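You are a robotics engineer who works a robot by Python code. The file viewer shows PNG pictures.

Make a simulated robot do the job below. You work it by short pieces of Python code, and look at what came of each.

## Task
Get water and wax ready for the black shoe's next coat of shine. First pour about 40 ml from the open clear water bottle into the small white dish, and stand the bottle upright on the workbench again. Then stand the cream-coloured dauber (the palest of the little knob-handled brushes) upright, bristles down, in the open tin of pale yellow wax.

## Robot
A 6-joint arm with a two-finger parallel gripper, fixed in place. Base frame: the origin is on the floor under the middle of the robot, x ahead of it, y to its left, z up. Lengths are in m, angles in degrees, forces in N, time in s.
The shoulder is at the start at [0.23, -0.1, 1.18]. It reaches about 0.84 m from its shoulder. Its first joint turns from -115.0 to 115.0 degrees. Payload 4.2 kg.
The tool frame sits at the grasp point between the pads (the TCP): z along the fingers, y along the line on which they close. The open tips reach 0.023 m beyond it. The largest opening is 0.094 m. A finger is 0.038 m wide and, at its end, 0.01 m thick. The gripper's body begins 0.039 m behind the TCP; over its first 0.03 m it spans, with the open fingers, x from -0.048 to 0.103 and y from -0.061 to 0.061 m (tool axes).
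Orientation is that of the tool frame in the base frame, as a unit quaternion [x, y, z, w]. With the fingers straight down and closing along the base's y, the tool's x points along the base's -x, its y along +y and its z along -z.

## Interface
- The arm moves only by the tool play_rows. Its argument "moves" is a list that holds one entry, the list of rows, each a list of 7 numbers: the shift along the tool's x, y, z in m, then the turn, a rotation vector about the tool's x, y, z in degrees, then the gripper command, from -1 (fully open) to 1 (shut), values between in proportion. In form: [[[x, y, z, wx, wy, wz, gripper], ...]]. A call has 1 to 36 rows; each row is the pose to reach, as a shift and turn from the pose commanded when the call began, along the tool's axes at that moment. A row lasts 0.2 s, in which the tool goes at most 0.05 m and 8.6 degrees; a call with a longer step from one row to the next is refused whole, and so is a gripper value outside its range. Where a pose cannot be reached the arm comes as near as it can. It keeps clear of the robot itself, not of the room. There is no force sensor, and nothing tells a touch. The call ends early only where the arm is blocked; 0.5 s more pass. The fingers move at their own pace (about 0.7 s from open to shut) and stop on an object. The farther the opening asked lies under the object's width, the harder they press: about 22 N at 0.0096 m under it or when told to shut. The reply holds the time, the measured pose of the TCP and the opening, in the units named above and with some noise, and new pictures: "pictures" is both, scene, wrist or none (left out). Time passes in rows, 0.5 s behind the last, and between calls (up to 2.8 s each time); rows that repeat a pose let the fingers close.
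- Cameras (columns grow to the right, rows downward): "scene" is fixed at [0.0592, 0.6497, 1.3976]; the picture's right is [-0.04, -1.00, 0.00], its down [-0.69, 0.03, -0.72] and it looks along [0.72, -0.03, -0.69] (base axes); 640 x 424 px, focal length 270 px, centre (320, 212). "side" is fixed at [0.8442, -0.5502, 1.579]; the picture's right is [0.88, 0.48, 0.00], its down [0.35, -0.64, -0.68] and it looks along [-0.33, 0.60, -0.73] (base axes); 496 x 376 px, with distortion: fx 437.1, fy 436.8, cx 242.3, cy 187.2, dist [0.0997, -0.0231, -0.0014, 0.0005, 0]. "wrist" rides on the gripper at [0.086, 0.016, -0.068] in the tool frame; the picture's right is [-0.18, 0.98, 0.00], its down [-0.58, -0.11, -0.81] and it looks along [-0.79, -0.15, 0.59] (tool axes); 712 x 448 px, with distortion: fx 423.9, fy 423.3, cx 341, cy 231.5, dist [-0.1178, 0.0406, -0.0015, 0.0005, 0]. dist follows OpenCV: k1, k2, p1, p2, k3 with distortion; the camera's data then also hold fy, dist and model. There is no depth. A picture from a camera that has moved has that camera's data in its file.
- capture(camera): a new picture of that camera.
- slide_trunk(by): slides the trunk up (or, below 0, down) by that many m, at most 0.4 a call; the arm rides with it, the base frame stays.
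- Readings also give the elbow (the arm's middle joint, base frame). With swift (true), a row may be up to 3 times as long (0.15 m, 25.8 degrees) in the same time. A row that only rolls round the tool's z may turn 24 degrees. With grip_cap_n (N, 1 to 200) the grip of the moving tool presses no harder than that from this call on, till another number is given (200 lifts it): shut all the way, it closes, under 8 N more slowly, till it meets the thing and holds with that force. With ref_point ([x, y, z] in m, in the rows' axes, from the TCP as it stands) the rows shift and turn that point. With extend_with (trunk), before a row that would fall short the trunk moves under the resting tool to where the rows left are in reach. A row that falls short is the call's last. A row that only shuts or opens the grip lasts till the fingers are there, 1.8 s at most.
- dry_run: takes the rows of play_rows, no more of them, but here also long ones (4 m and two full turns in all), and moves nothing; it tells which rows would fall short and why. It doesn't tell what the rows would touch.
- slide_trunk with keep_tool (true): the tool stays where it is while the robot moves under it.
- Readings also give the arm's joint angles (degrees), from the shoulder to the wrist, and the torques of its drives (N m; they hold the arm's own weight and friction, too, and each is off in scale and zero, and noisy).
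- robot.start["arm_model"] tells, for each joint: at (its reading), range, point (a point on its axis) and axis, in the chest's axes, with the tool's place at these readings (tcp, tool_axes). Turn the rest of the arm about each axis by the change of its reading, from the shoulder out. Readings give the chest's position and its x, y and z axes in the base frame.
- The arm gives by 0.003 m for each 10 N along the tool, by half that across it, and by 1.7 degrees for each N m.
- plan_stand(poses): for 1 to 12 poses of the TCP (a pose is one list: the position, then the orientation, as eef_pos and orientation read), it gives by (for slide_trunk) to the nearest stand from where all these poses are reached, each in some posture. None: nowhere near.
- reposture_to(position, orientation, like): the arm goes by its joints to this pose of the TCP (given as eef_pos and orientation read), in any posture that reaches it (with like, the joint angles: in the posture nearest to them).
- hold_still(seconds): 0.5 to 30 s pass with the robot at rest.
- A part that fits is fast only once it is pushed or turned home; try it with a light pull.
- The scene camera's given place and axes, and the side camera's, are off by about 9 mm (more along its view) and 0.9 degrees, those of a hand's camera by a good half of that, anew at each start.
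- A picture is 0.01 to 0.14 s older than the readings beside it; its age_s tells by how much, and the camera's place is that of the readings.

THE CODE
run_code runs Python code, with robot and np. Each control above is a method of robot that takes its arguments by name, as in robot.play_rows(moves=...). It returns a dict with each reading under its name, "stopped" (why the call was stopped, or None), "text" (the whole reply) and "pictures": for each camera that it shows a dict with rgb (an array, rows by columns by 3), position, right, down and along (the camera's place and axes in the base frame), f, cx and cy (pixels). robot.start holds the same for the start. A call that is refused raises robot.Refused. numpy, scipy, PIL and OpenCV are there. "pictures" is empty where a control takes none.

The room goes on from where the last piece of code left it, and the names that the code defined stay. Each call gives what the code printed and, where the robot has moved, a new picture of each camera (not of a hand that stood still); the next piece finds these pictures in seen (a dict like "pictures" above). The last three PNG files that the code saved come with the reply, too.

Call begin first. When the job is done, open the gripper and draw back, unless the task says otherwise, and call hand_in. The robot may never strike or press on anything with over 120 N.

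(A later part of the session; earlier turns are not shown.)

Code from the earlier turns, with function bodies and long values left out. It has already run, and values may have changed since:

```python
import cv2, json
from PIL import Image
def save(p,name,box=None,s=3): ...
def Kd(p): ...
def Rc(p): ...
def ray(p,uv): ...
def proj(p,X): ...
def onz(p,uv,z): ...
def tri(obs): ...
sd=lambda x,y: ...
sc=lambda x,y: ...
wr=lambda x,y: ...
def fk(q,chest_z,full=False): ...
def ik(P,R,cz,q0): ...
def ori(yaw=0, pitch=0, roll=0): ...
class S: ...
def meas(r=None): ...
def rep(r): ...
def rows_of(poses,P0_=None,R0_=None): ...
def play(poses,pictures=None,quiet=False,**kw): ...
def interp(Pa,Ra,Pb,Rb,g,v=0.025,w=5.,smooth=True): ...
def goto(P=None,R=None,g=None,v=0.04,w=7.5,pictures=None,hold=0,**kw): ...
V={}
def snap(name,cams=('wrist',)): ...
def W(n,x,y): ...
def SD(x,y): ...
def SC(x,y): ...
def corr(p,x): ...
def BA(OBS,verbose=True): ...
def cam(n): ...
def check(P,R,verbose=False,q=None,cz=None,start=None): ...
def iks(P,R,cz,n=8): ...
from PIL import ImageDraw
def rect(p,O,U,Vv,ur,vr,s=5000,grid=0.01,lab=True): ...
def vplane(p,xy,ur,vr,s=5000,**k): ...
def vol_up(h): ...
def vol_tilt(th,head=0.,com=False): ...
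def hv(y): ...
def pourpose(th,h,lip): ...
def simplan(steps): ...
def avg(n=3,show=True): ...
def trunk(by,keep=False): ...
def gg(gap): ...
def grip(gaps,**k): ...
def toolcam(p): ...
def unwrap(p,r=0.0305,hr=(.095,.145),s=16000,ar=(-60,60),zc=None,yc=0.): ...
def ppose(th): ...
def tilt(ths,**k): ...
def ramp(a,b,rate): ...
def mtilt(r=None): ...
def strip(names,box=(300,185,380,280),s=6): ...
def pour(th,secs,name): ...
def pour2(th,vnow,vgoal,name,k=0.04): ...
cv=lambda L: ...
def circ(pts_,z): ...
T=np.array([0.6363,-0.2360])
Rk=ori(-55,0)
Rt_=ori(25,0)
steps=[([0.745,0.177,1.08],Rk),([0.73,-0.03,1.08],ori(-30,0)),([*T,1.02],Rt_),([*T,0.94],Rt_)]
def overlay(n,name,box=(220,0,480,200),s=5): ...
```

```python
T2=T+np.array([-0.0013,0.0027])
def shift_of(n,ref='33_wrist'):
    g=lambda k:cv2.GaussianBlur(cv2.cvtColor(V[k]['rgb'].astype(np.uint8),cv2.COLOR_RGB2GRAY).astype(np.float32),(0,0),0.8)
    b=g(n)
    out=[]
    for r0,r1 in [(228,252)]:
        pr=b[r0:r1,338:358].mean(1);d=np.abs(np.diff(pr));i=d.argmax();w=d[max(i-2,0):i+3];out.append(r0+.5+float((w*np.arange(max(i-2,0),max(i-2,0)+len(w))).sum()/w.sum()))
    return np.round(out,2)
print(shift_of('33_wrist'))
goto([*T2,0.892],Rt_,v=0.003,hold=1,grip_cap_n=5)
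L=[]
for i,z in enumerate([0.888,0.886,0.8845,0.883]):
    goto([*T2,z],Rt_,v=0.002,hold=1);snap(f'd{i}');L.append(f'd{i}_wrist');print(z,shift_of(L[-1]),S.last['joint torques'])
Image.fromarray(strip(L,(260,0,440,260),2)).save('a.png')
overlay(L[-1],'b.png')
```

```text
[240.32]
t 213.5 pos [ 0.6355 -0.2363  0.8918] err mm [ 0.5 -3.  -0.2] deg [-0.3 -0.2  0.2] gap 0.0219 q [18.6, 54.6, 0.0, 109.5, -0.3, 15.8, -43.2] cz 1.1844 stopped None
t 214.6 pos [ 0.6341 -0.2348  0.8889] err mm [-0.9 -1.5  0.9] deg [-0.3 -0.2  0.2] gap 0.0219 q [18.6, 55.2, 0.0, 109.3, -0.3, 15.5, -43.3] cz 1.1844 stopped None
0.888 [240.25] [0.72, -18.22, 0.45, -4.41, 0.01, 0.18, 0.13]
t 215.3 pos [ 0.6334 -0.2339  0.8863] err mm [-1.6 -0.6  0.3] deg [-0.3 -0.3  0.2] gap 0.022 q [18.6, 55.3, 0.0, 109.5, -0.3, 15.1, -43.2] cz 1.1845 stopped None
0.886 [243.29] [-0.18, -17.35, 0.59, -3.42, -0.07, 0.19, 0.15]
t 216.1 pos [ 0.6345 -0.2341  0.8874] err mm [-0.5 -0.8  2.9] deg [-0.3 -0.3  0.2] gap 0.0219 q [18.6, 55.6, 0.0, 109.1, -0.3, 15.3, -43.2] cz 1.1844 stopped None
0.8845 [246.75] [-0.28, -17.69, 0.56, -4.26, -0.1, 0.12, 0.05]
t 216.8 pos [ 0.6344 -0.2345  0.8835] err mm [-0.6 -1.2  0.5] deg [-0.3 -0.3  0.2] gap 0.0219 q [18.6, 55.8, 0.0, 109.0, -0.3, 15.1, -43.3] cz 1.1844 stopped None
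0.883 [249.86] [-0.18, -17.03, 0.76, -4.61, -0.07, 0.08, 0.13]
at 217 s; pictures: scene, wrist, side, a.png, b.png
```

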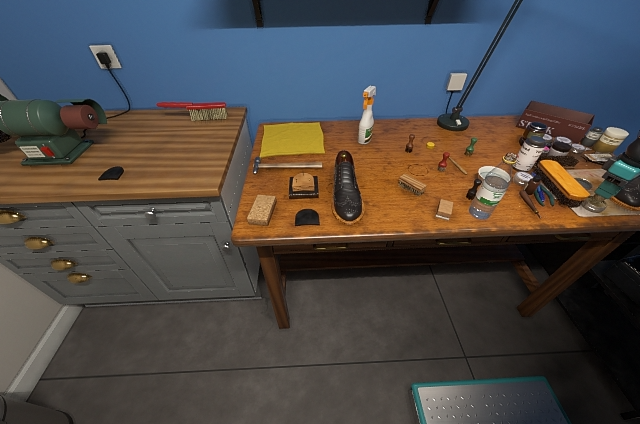

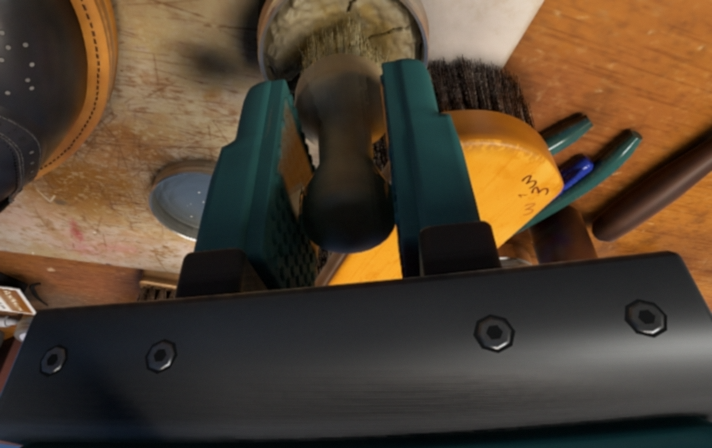

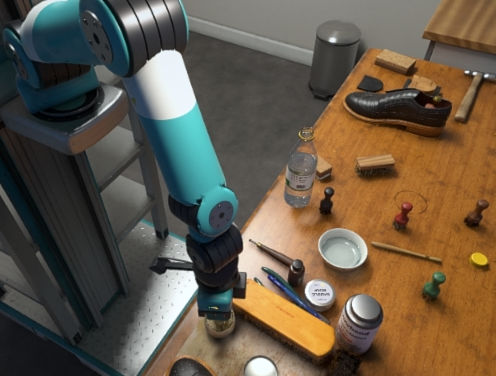

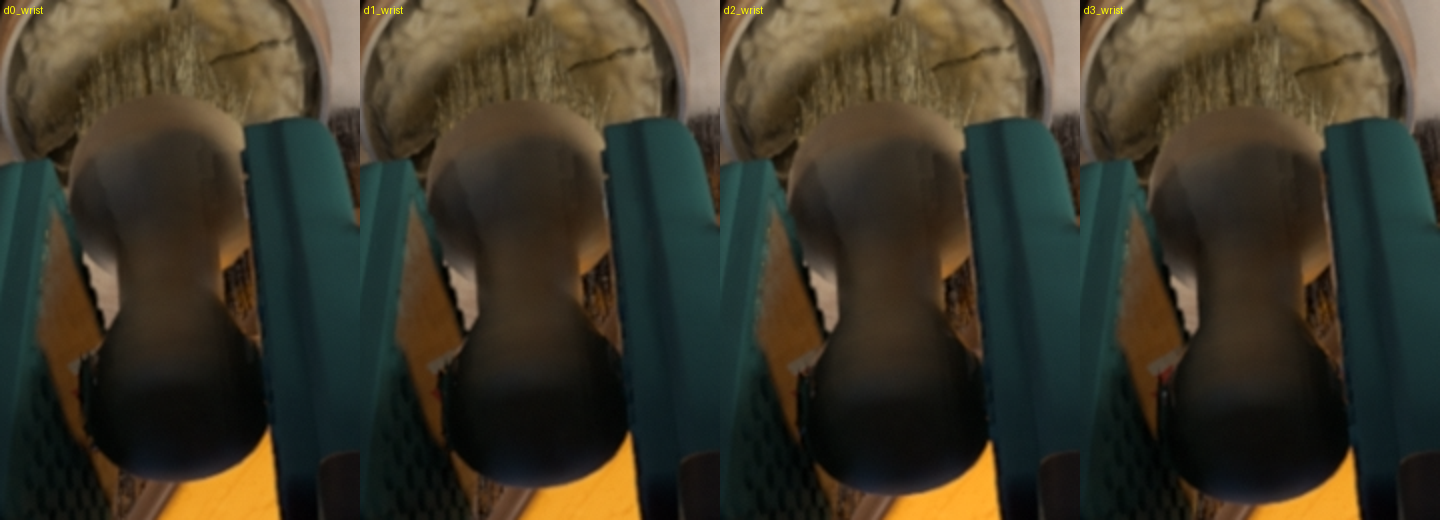

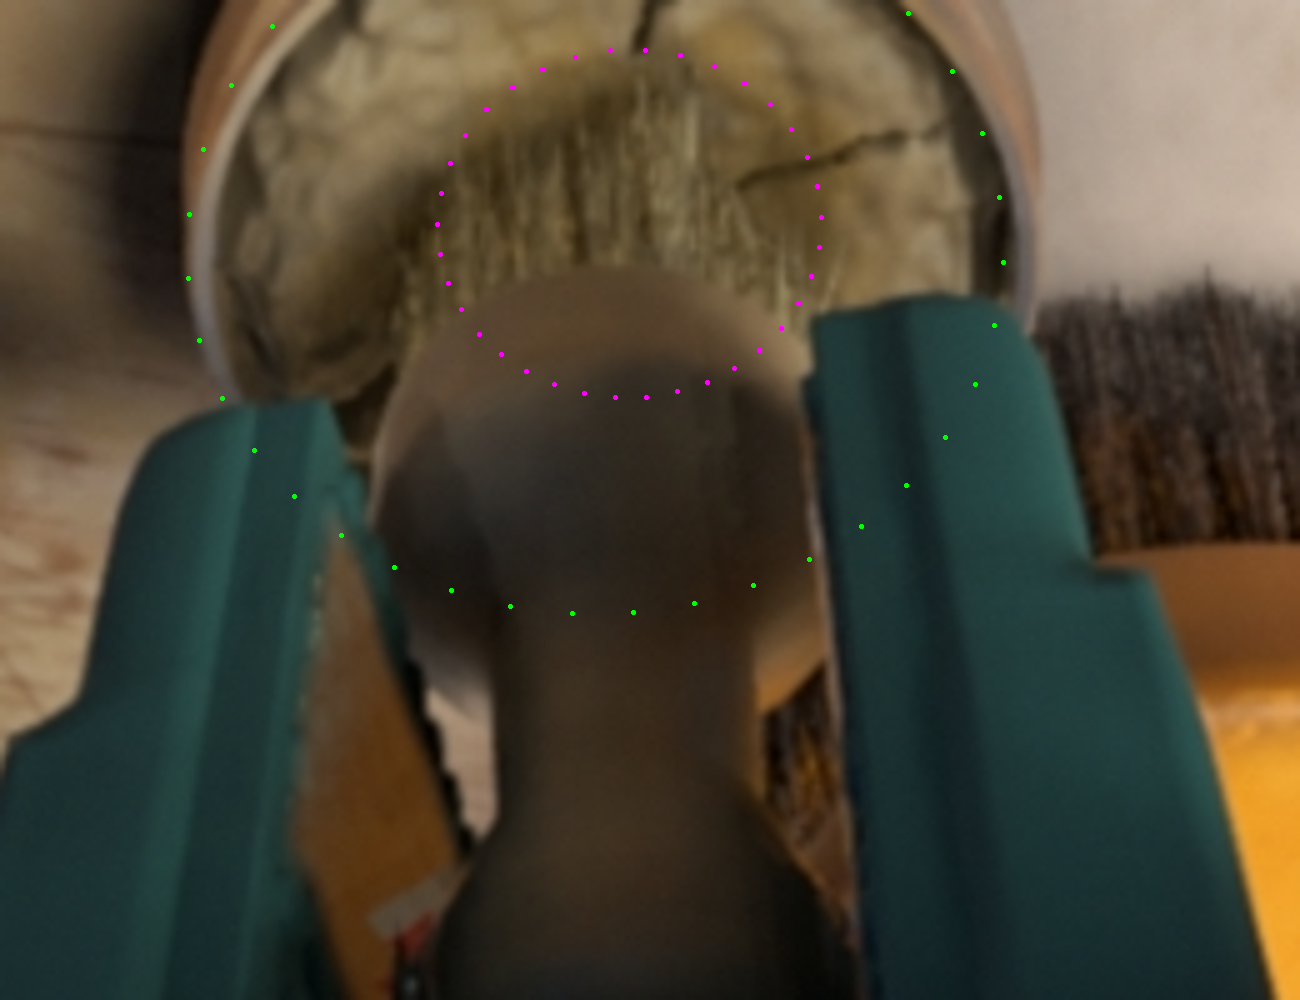

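```python
grip([0.018,0.022,0.026,0.030,0.035,0.040,0.044,0.044,0.044]);snap('34')
S.last=robot.hold_still(seconds=1);snap('35')
Image.fromarray(strip(['d3_wrist','34_wrist','35_wrist'],(240,0,460,280),2)).save('a.png')
```

```text
t 220.5 pos [ 0.6341 -0.2349  0.8835] err mm [-0.9 -1.6  0.5] deg [-0.4 -0.2  0.2] gap 0.0441 q [18.6, 56.1, 0.0, 108.9, -0.4, 15.1, -43.3] cz 1.1844 stopped None
at 222 s; pictures: scene, wrist, side, a.png
```

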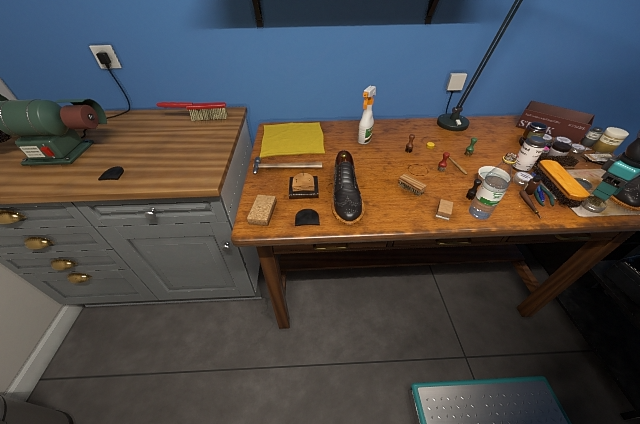

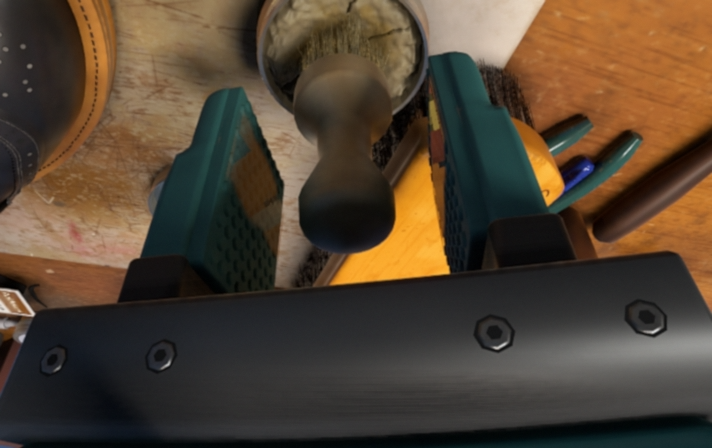

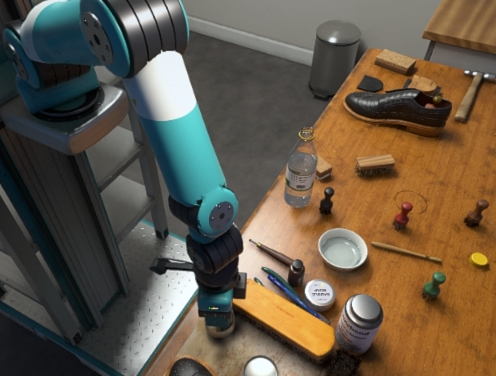

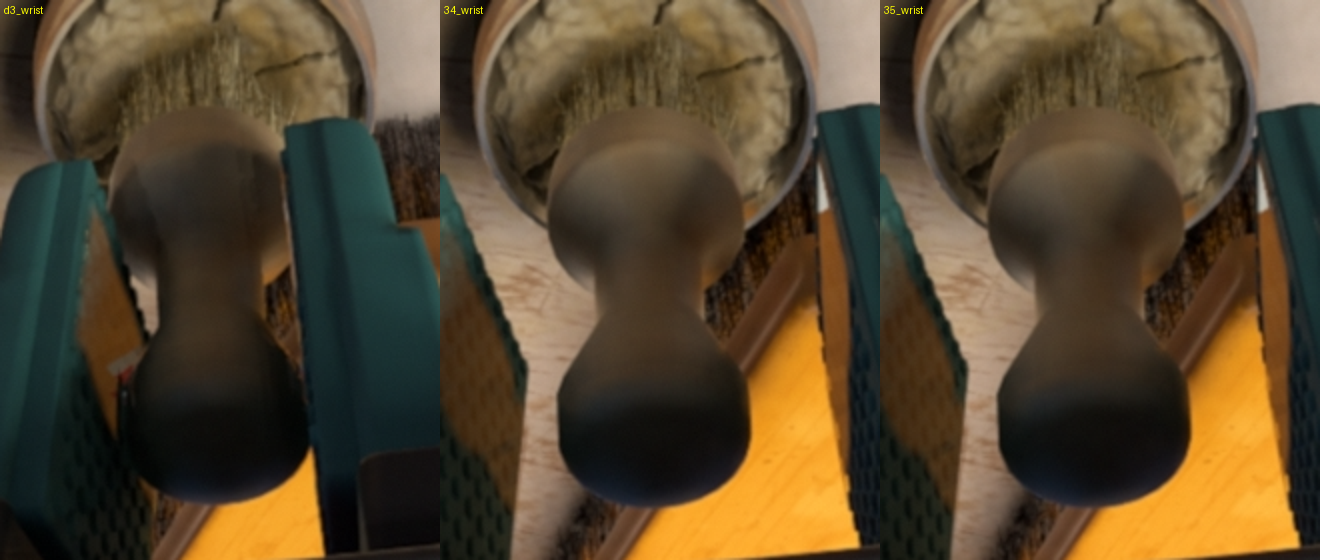

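```python
goto(S.P+[0,0,0.06],v=0.01)
goto([0.62,-0.235,1.02],ori(10,0),g=-1.,v=0.025,grip_cap_n=200)
goto([0.52,-0.22,1.02],ori(0,-3),hold=2);snap('36')
steps=[([0.56,-0.15,1.12],ori(10,-5)),([0.58,0.02,1.12],ori(10,-15))]
for P,R in steps:
    q,e=check(P,R);assert e<1
    goto(P,R,hold=2)
snap('37',('wrist','side'))
save(V['36_wrist'],'a.png',(200,20,520,260),4)
save(V['37_wrist'],'b.png',(0,0,712,320),2)
save(V['37_side'],'c.png',(170,100,496,376),4)
```

```text
t 223.8 pos [ 0.6337 -0.2343  0.9442] err mm [-1.3 -1.   1.2] deg [-0.3 -0.2  0.2] gap 0.0441 q [18.6, 47.0, 0.0, 112.0, -0.4, 21.0, -43.3] cz 1.1844 stopped None
t 225.3 pos [ 0.6205 -0.2378  1.0219] err mm [ 0.5 -2.8  1.9] deg [-0.3 -0.  -0.1] gap 0.0937 q [19.6, 34.8, 0.0, 115.9, -0.3, 29.4, -29.5] cz 1.1844 stopped None
t 226.6 pos [ 0.5205 -0.2241  1.0202] err mm [ 0.5 -4.1  0.2] deg [-0.  -0.   0.1] gap 0.0937 q [22.1, 26.9, 0.0, 134.7, 1.1, 21.4, -22.4] cz 1.1844 stopped None
t 228.3 pos [ 0.5605 -0.152   1.1217] err mm [ 0.5 -2.   1.7] deg [0.  0.2 0.1] gap 0.0937 q [7.7, 14.6, 0.0, 126.0, 2.1, 44.3, -18.8] cz 1.1844 stopped None
t 230.3 pos [0.581  0.0169 1.1213] err mm [ 1.  -3.1  1.3] deg [-0.3 -0.   0.1] gap 0.0937 q [-16.8, 23.8, 0.0, 112.4, -3.8, 58.7, 9.9] cz 1.1844 stopped None
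at 230 s; pictures: scene, wrist, side, a.png, b.png, c.png
```

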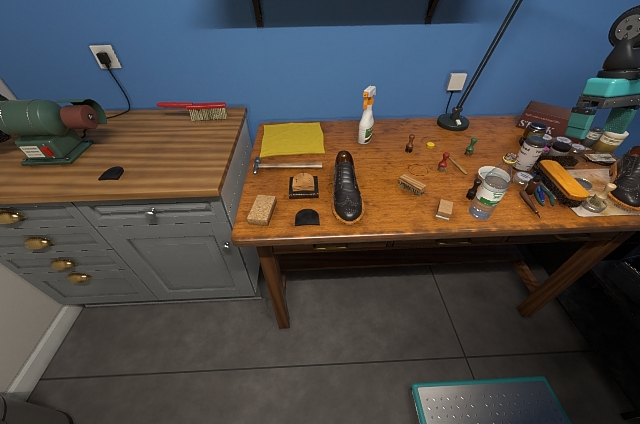

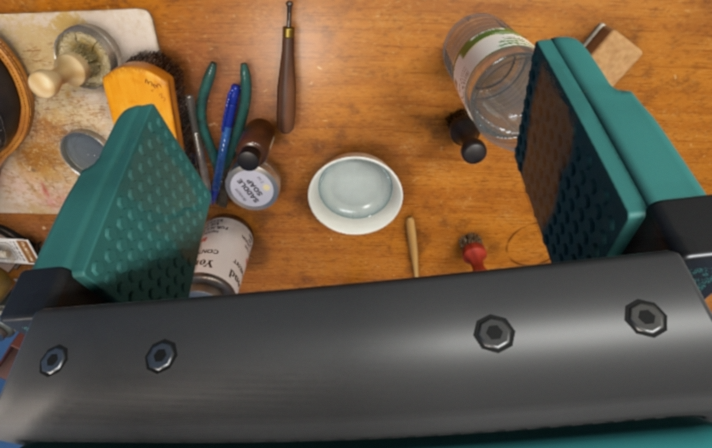

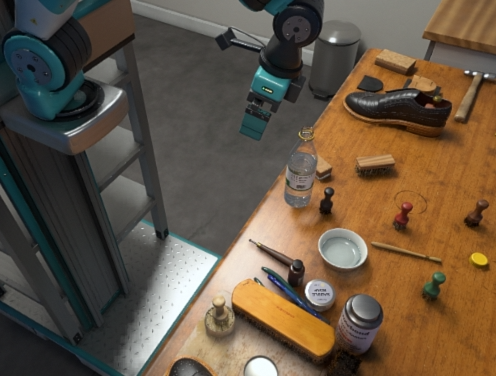

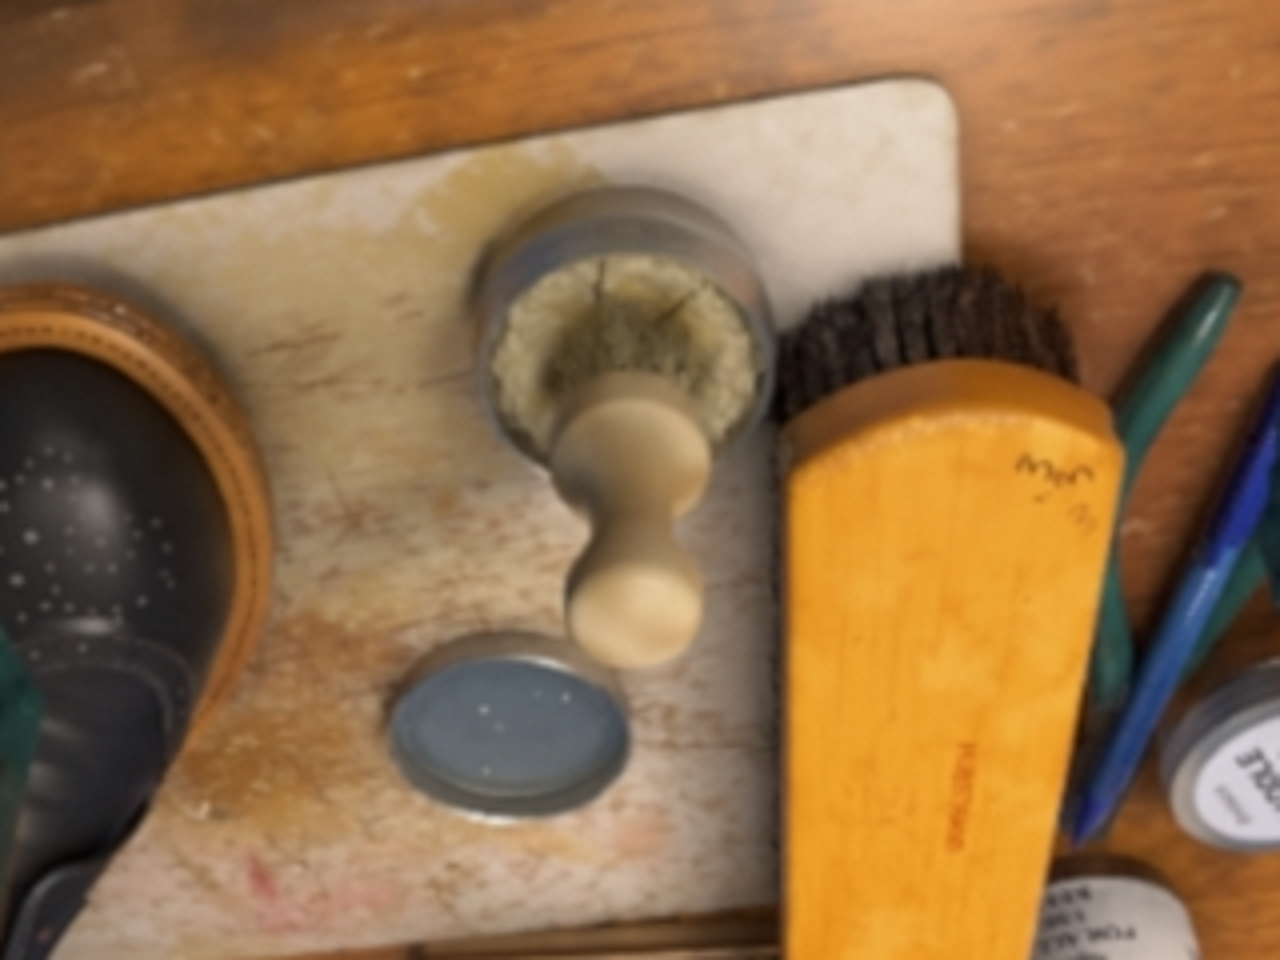

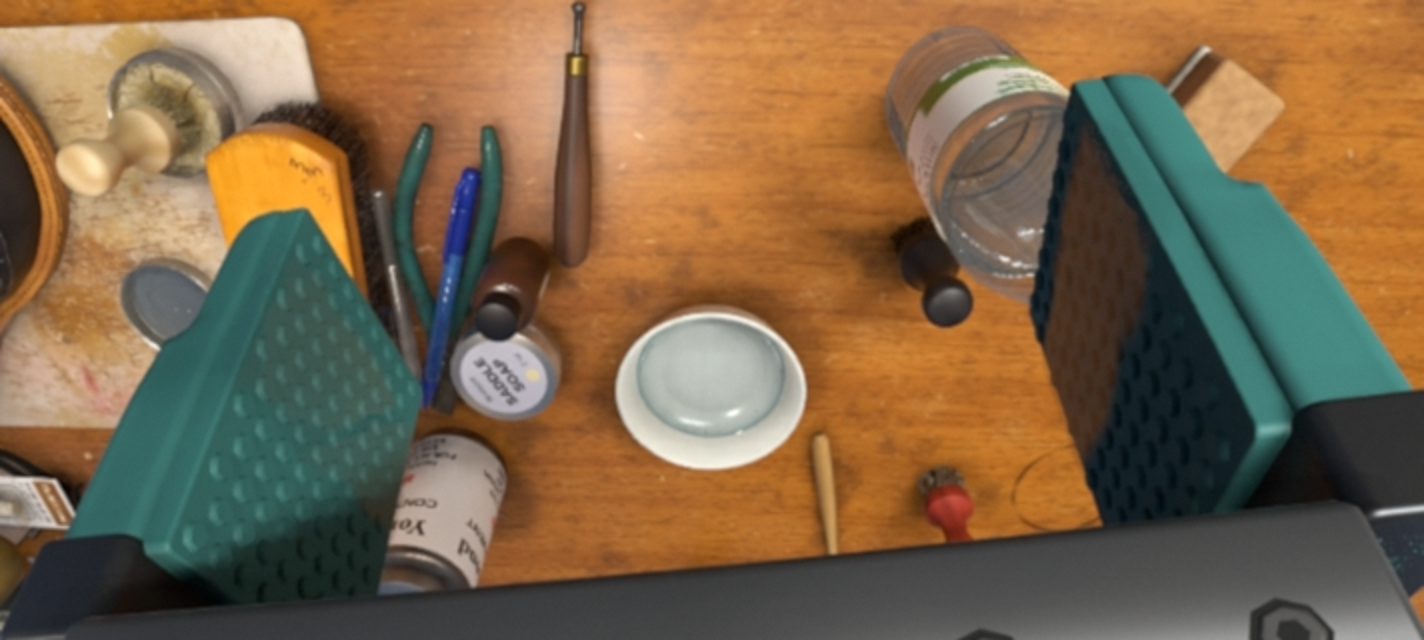

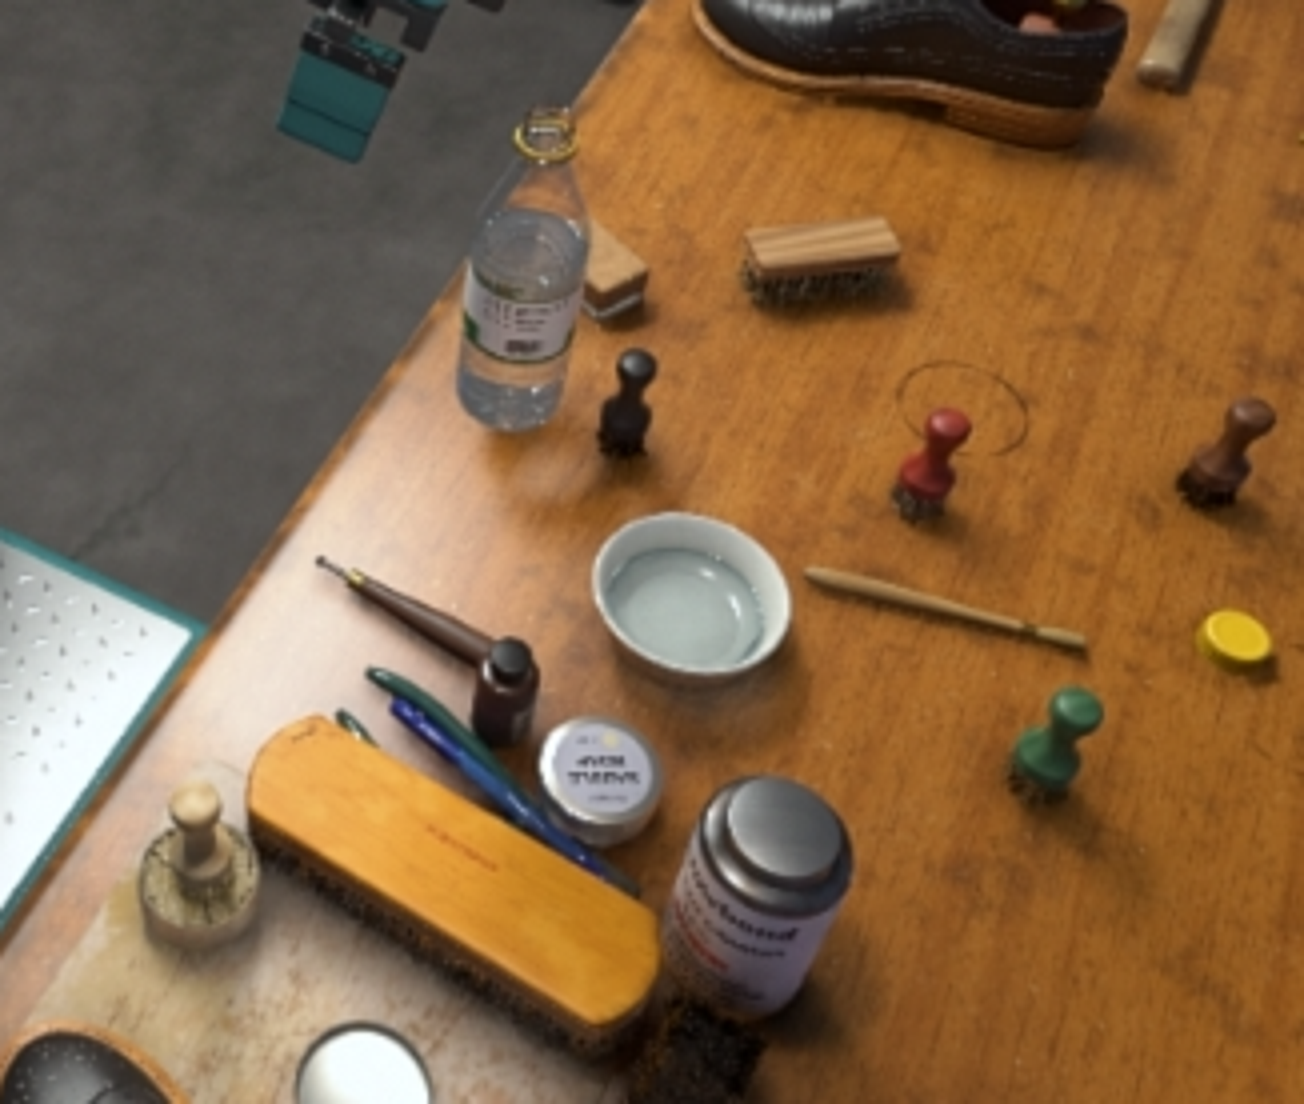

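```python
P,R=[0.50,0.03,1.19],ori(10,-5)
q,e=check(P,R);print(q,e);assert e<1
goto(P,R);S.last=robot.hold_still(seconds=4);snap('38',('wrist','side','scene'))
Image.fromarray(strip(['side','38_side'],(160,40,496,376),2)).save('a.png')
```

```text
[-24.4   2.2   0.  126.6  -2.2  55.9  16.2] 0.0
t 231.8 pos [0.4999 0.0261 1.1906] err mm [-0.1 -3.9  0.6] deg [-0.2 -0.1  0.1] gap 0.0937 q [-23.9, 1.8, 0.0, 127.1, -2.5, 55.8, 16.1] cz 1.1844 stopped None
at 236 s; pictures: scene, wrist, side, a.png
```

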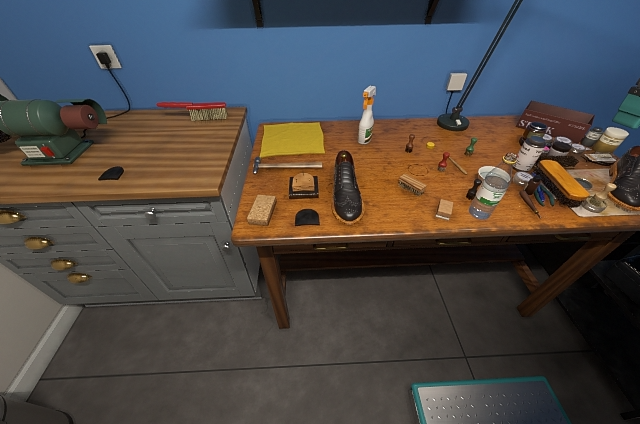

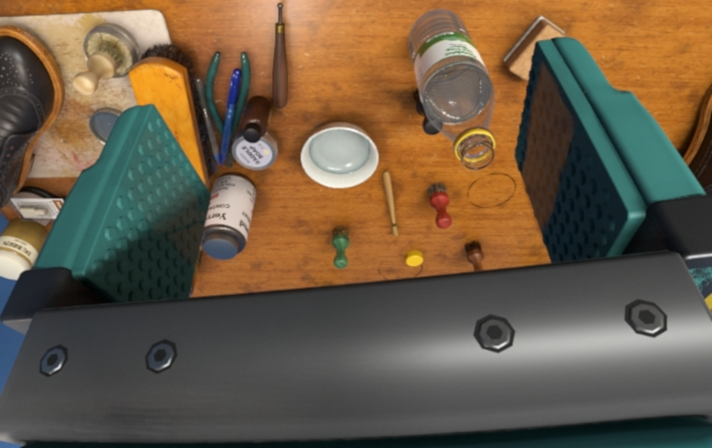

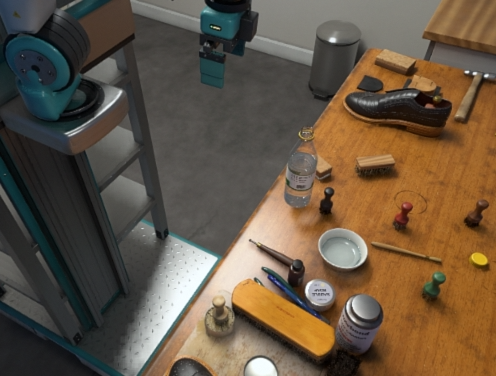

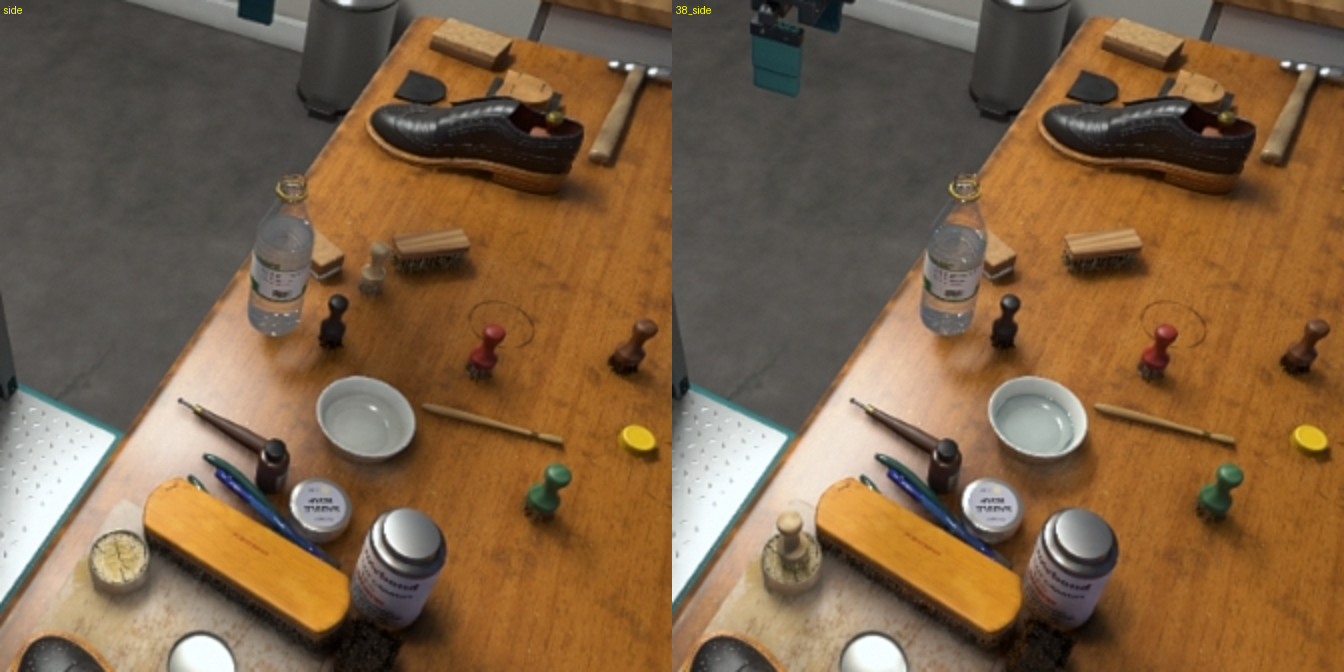

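Request:
hand_in()

```text
Handed in.
```

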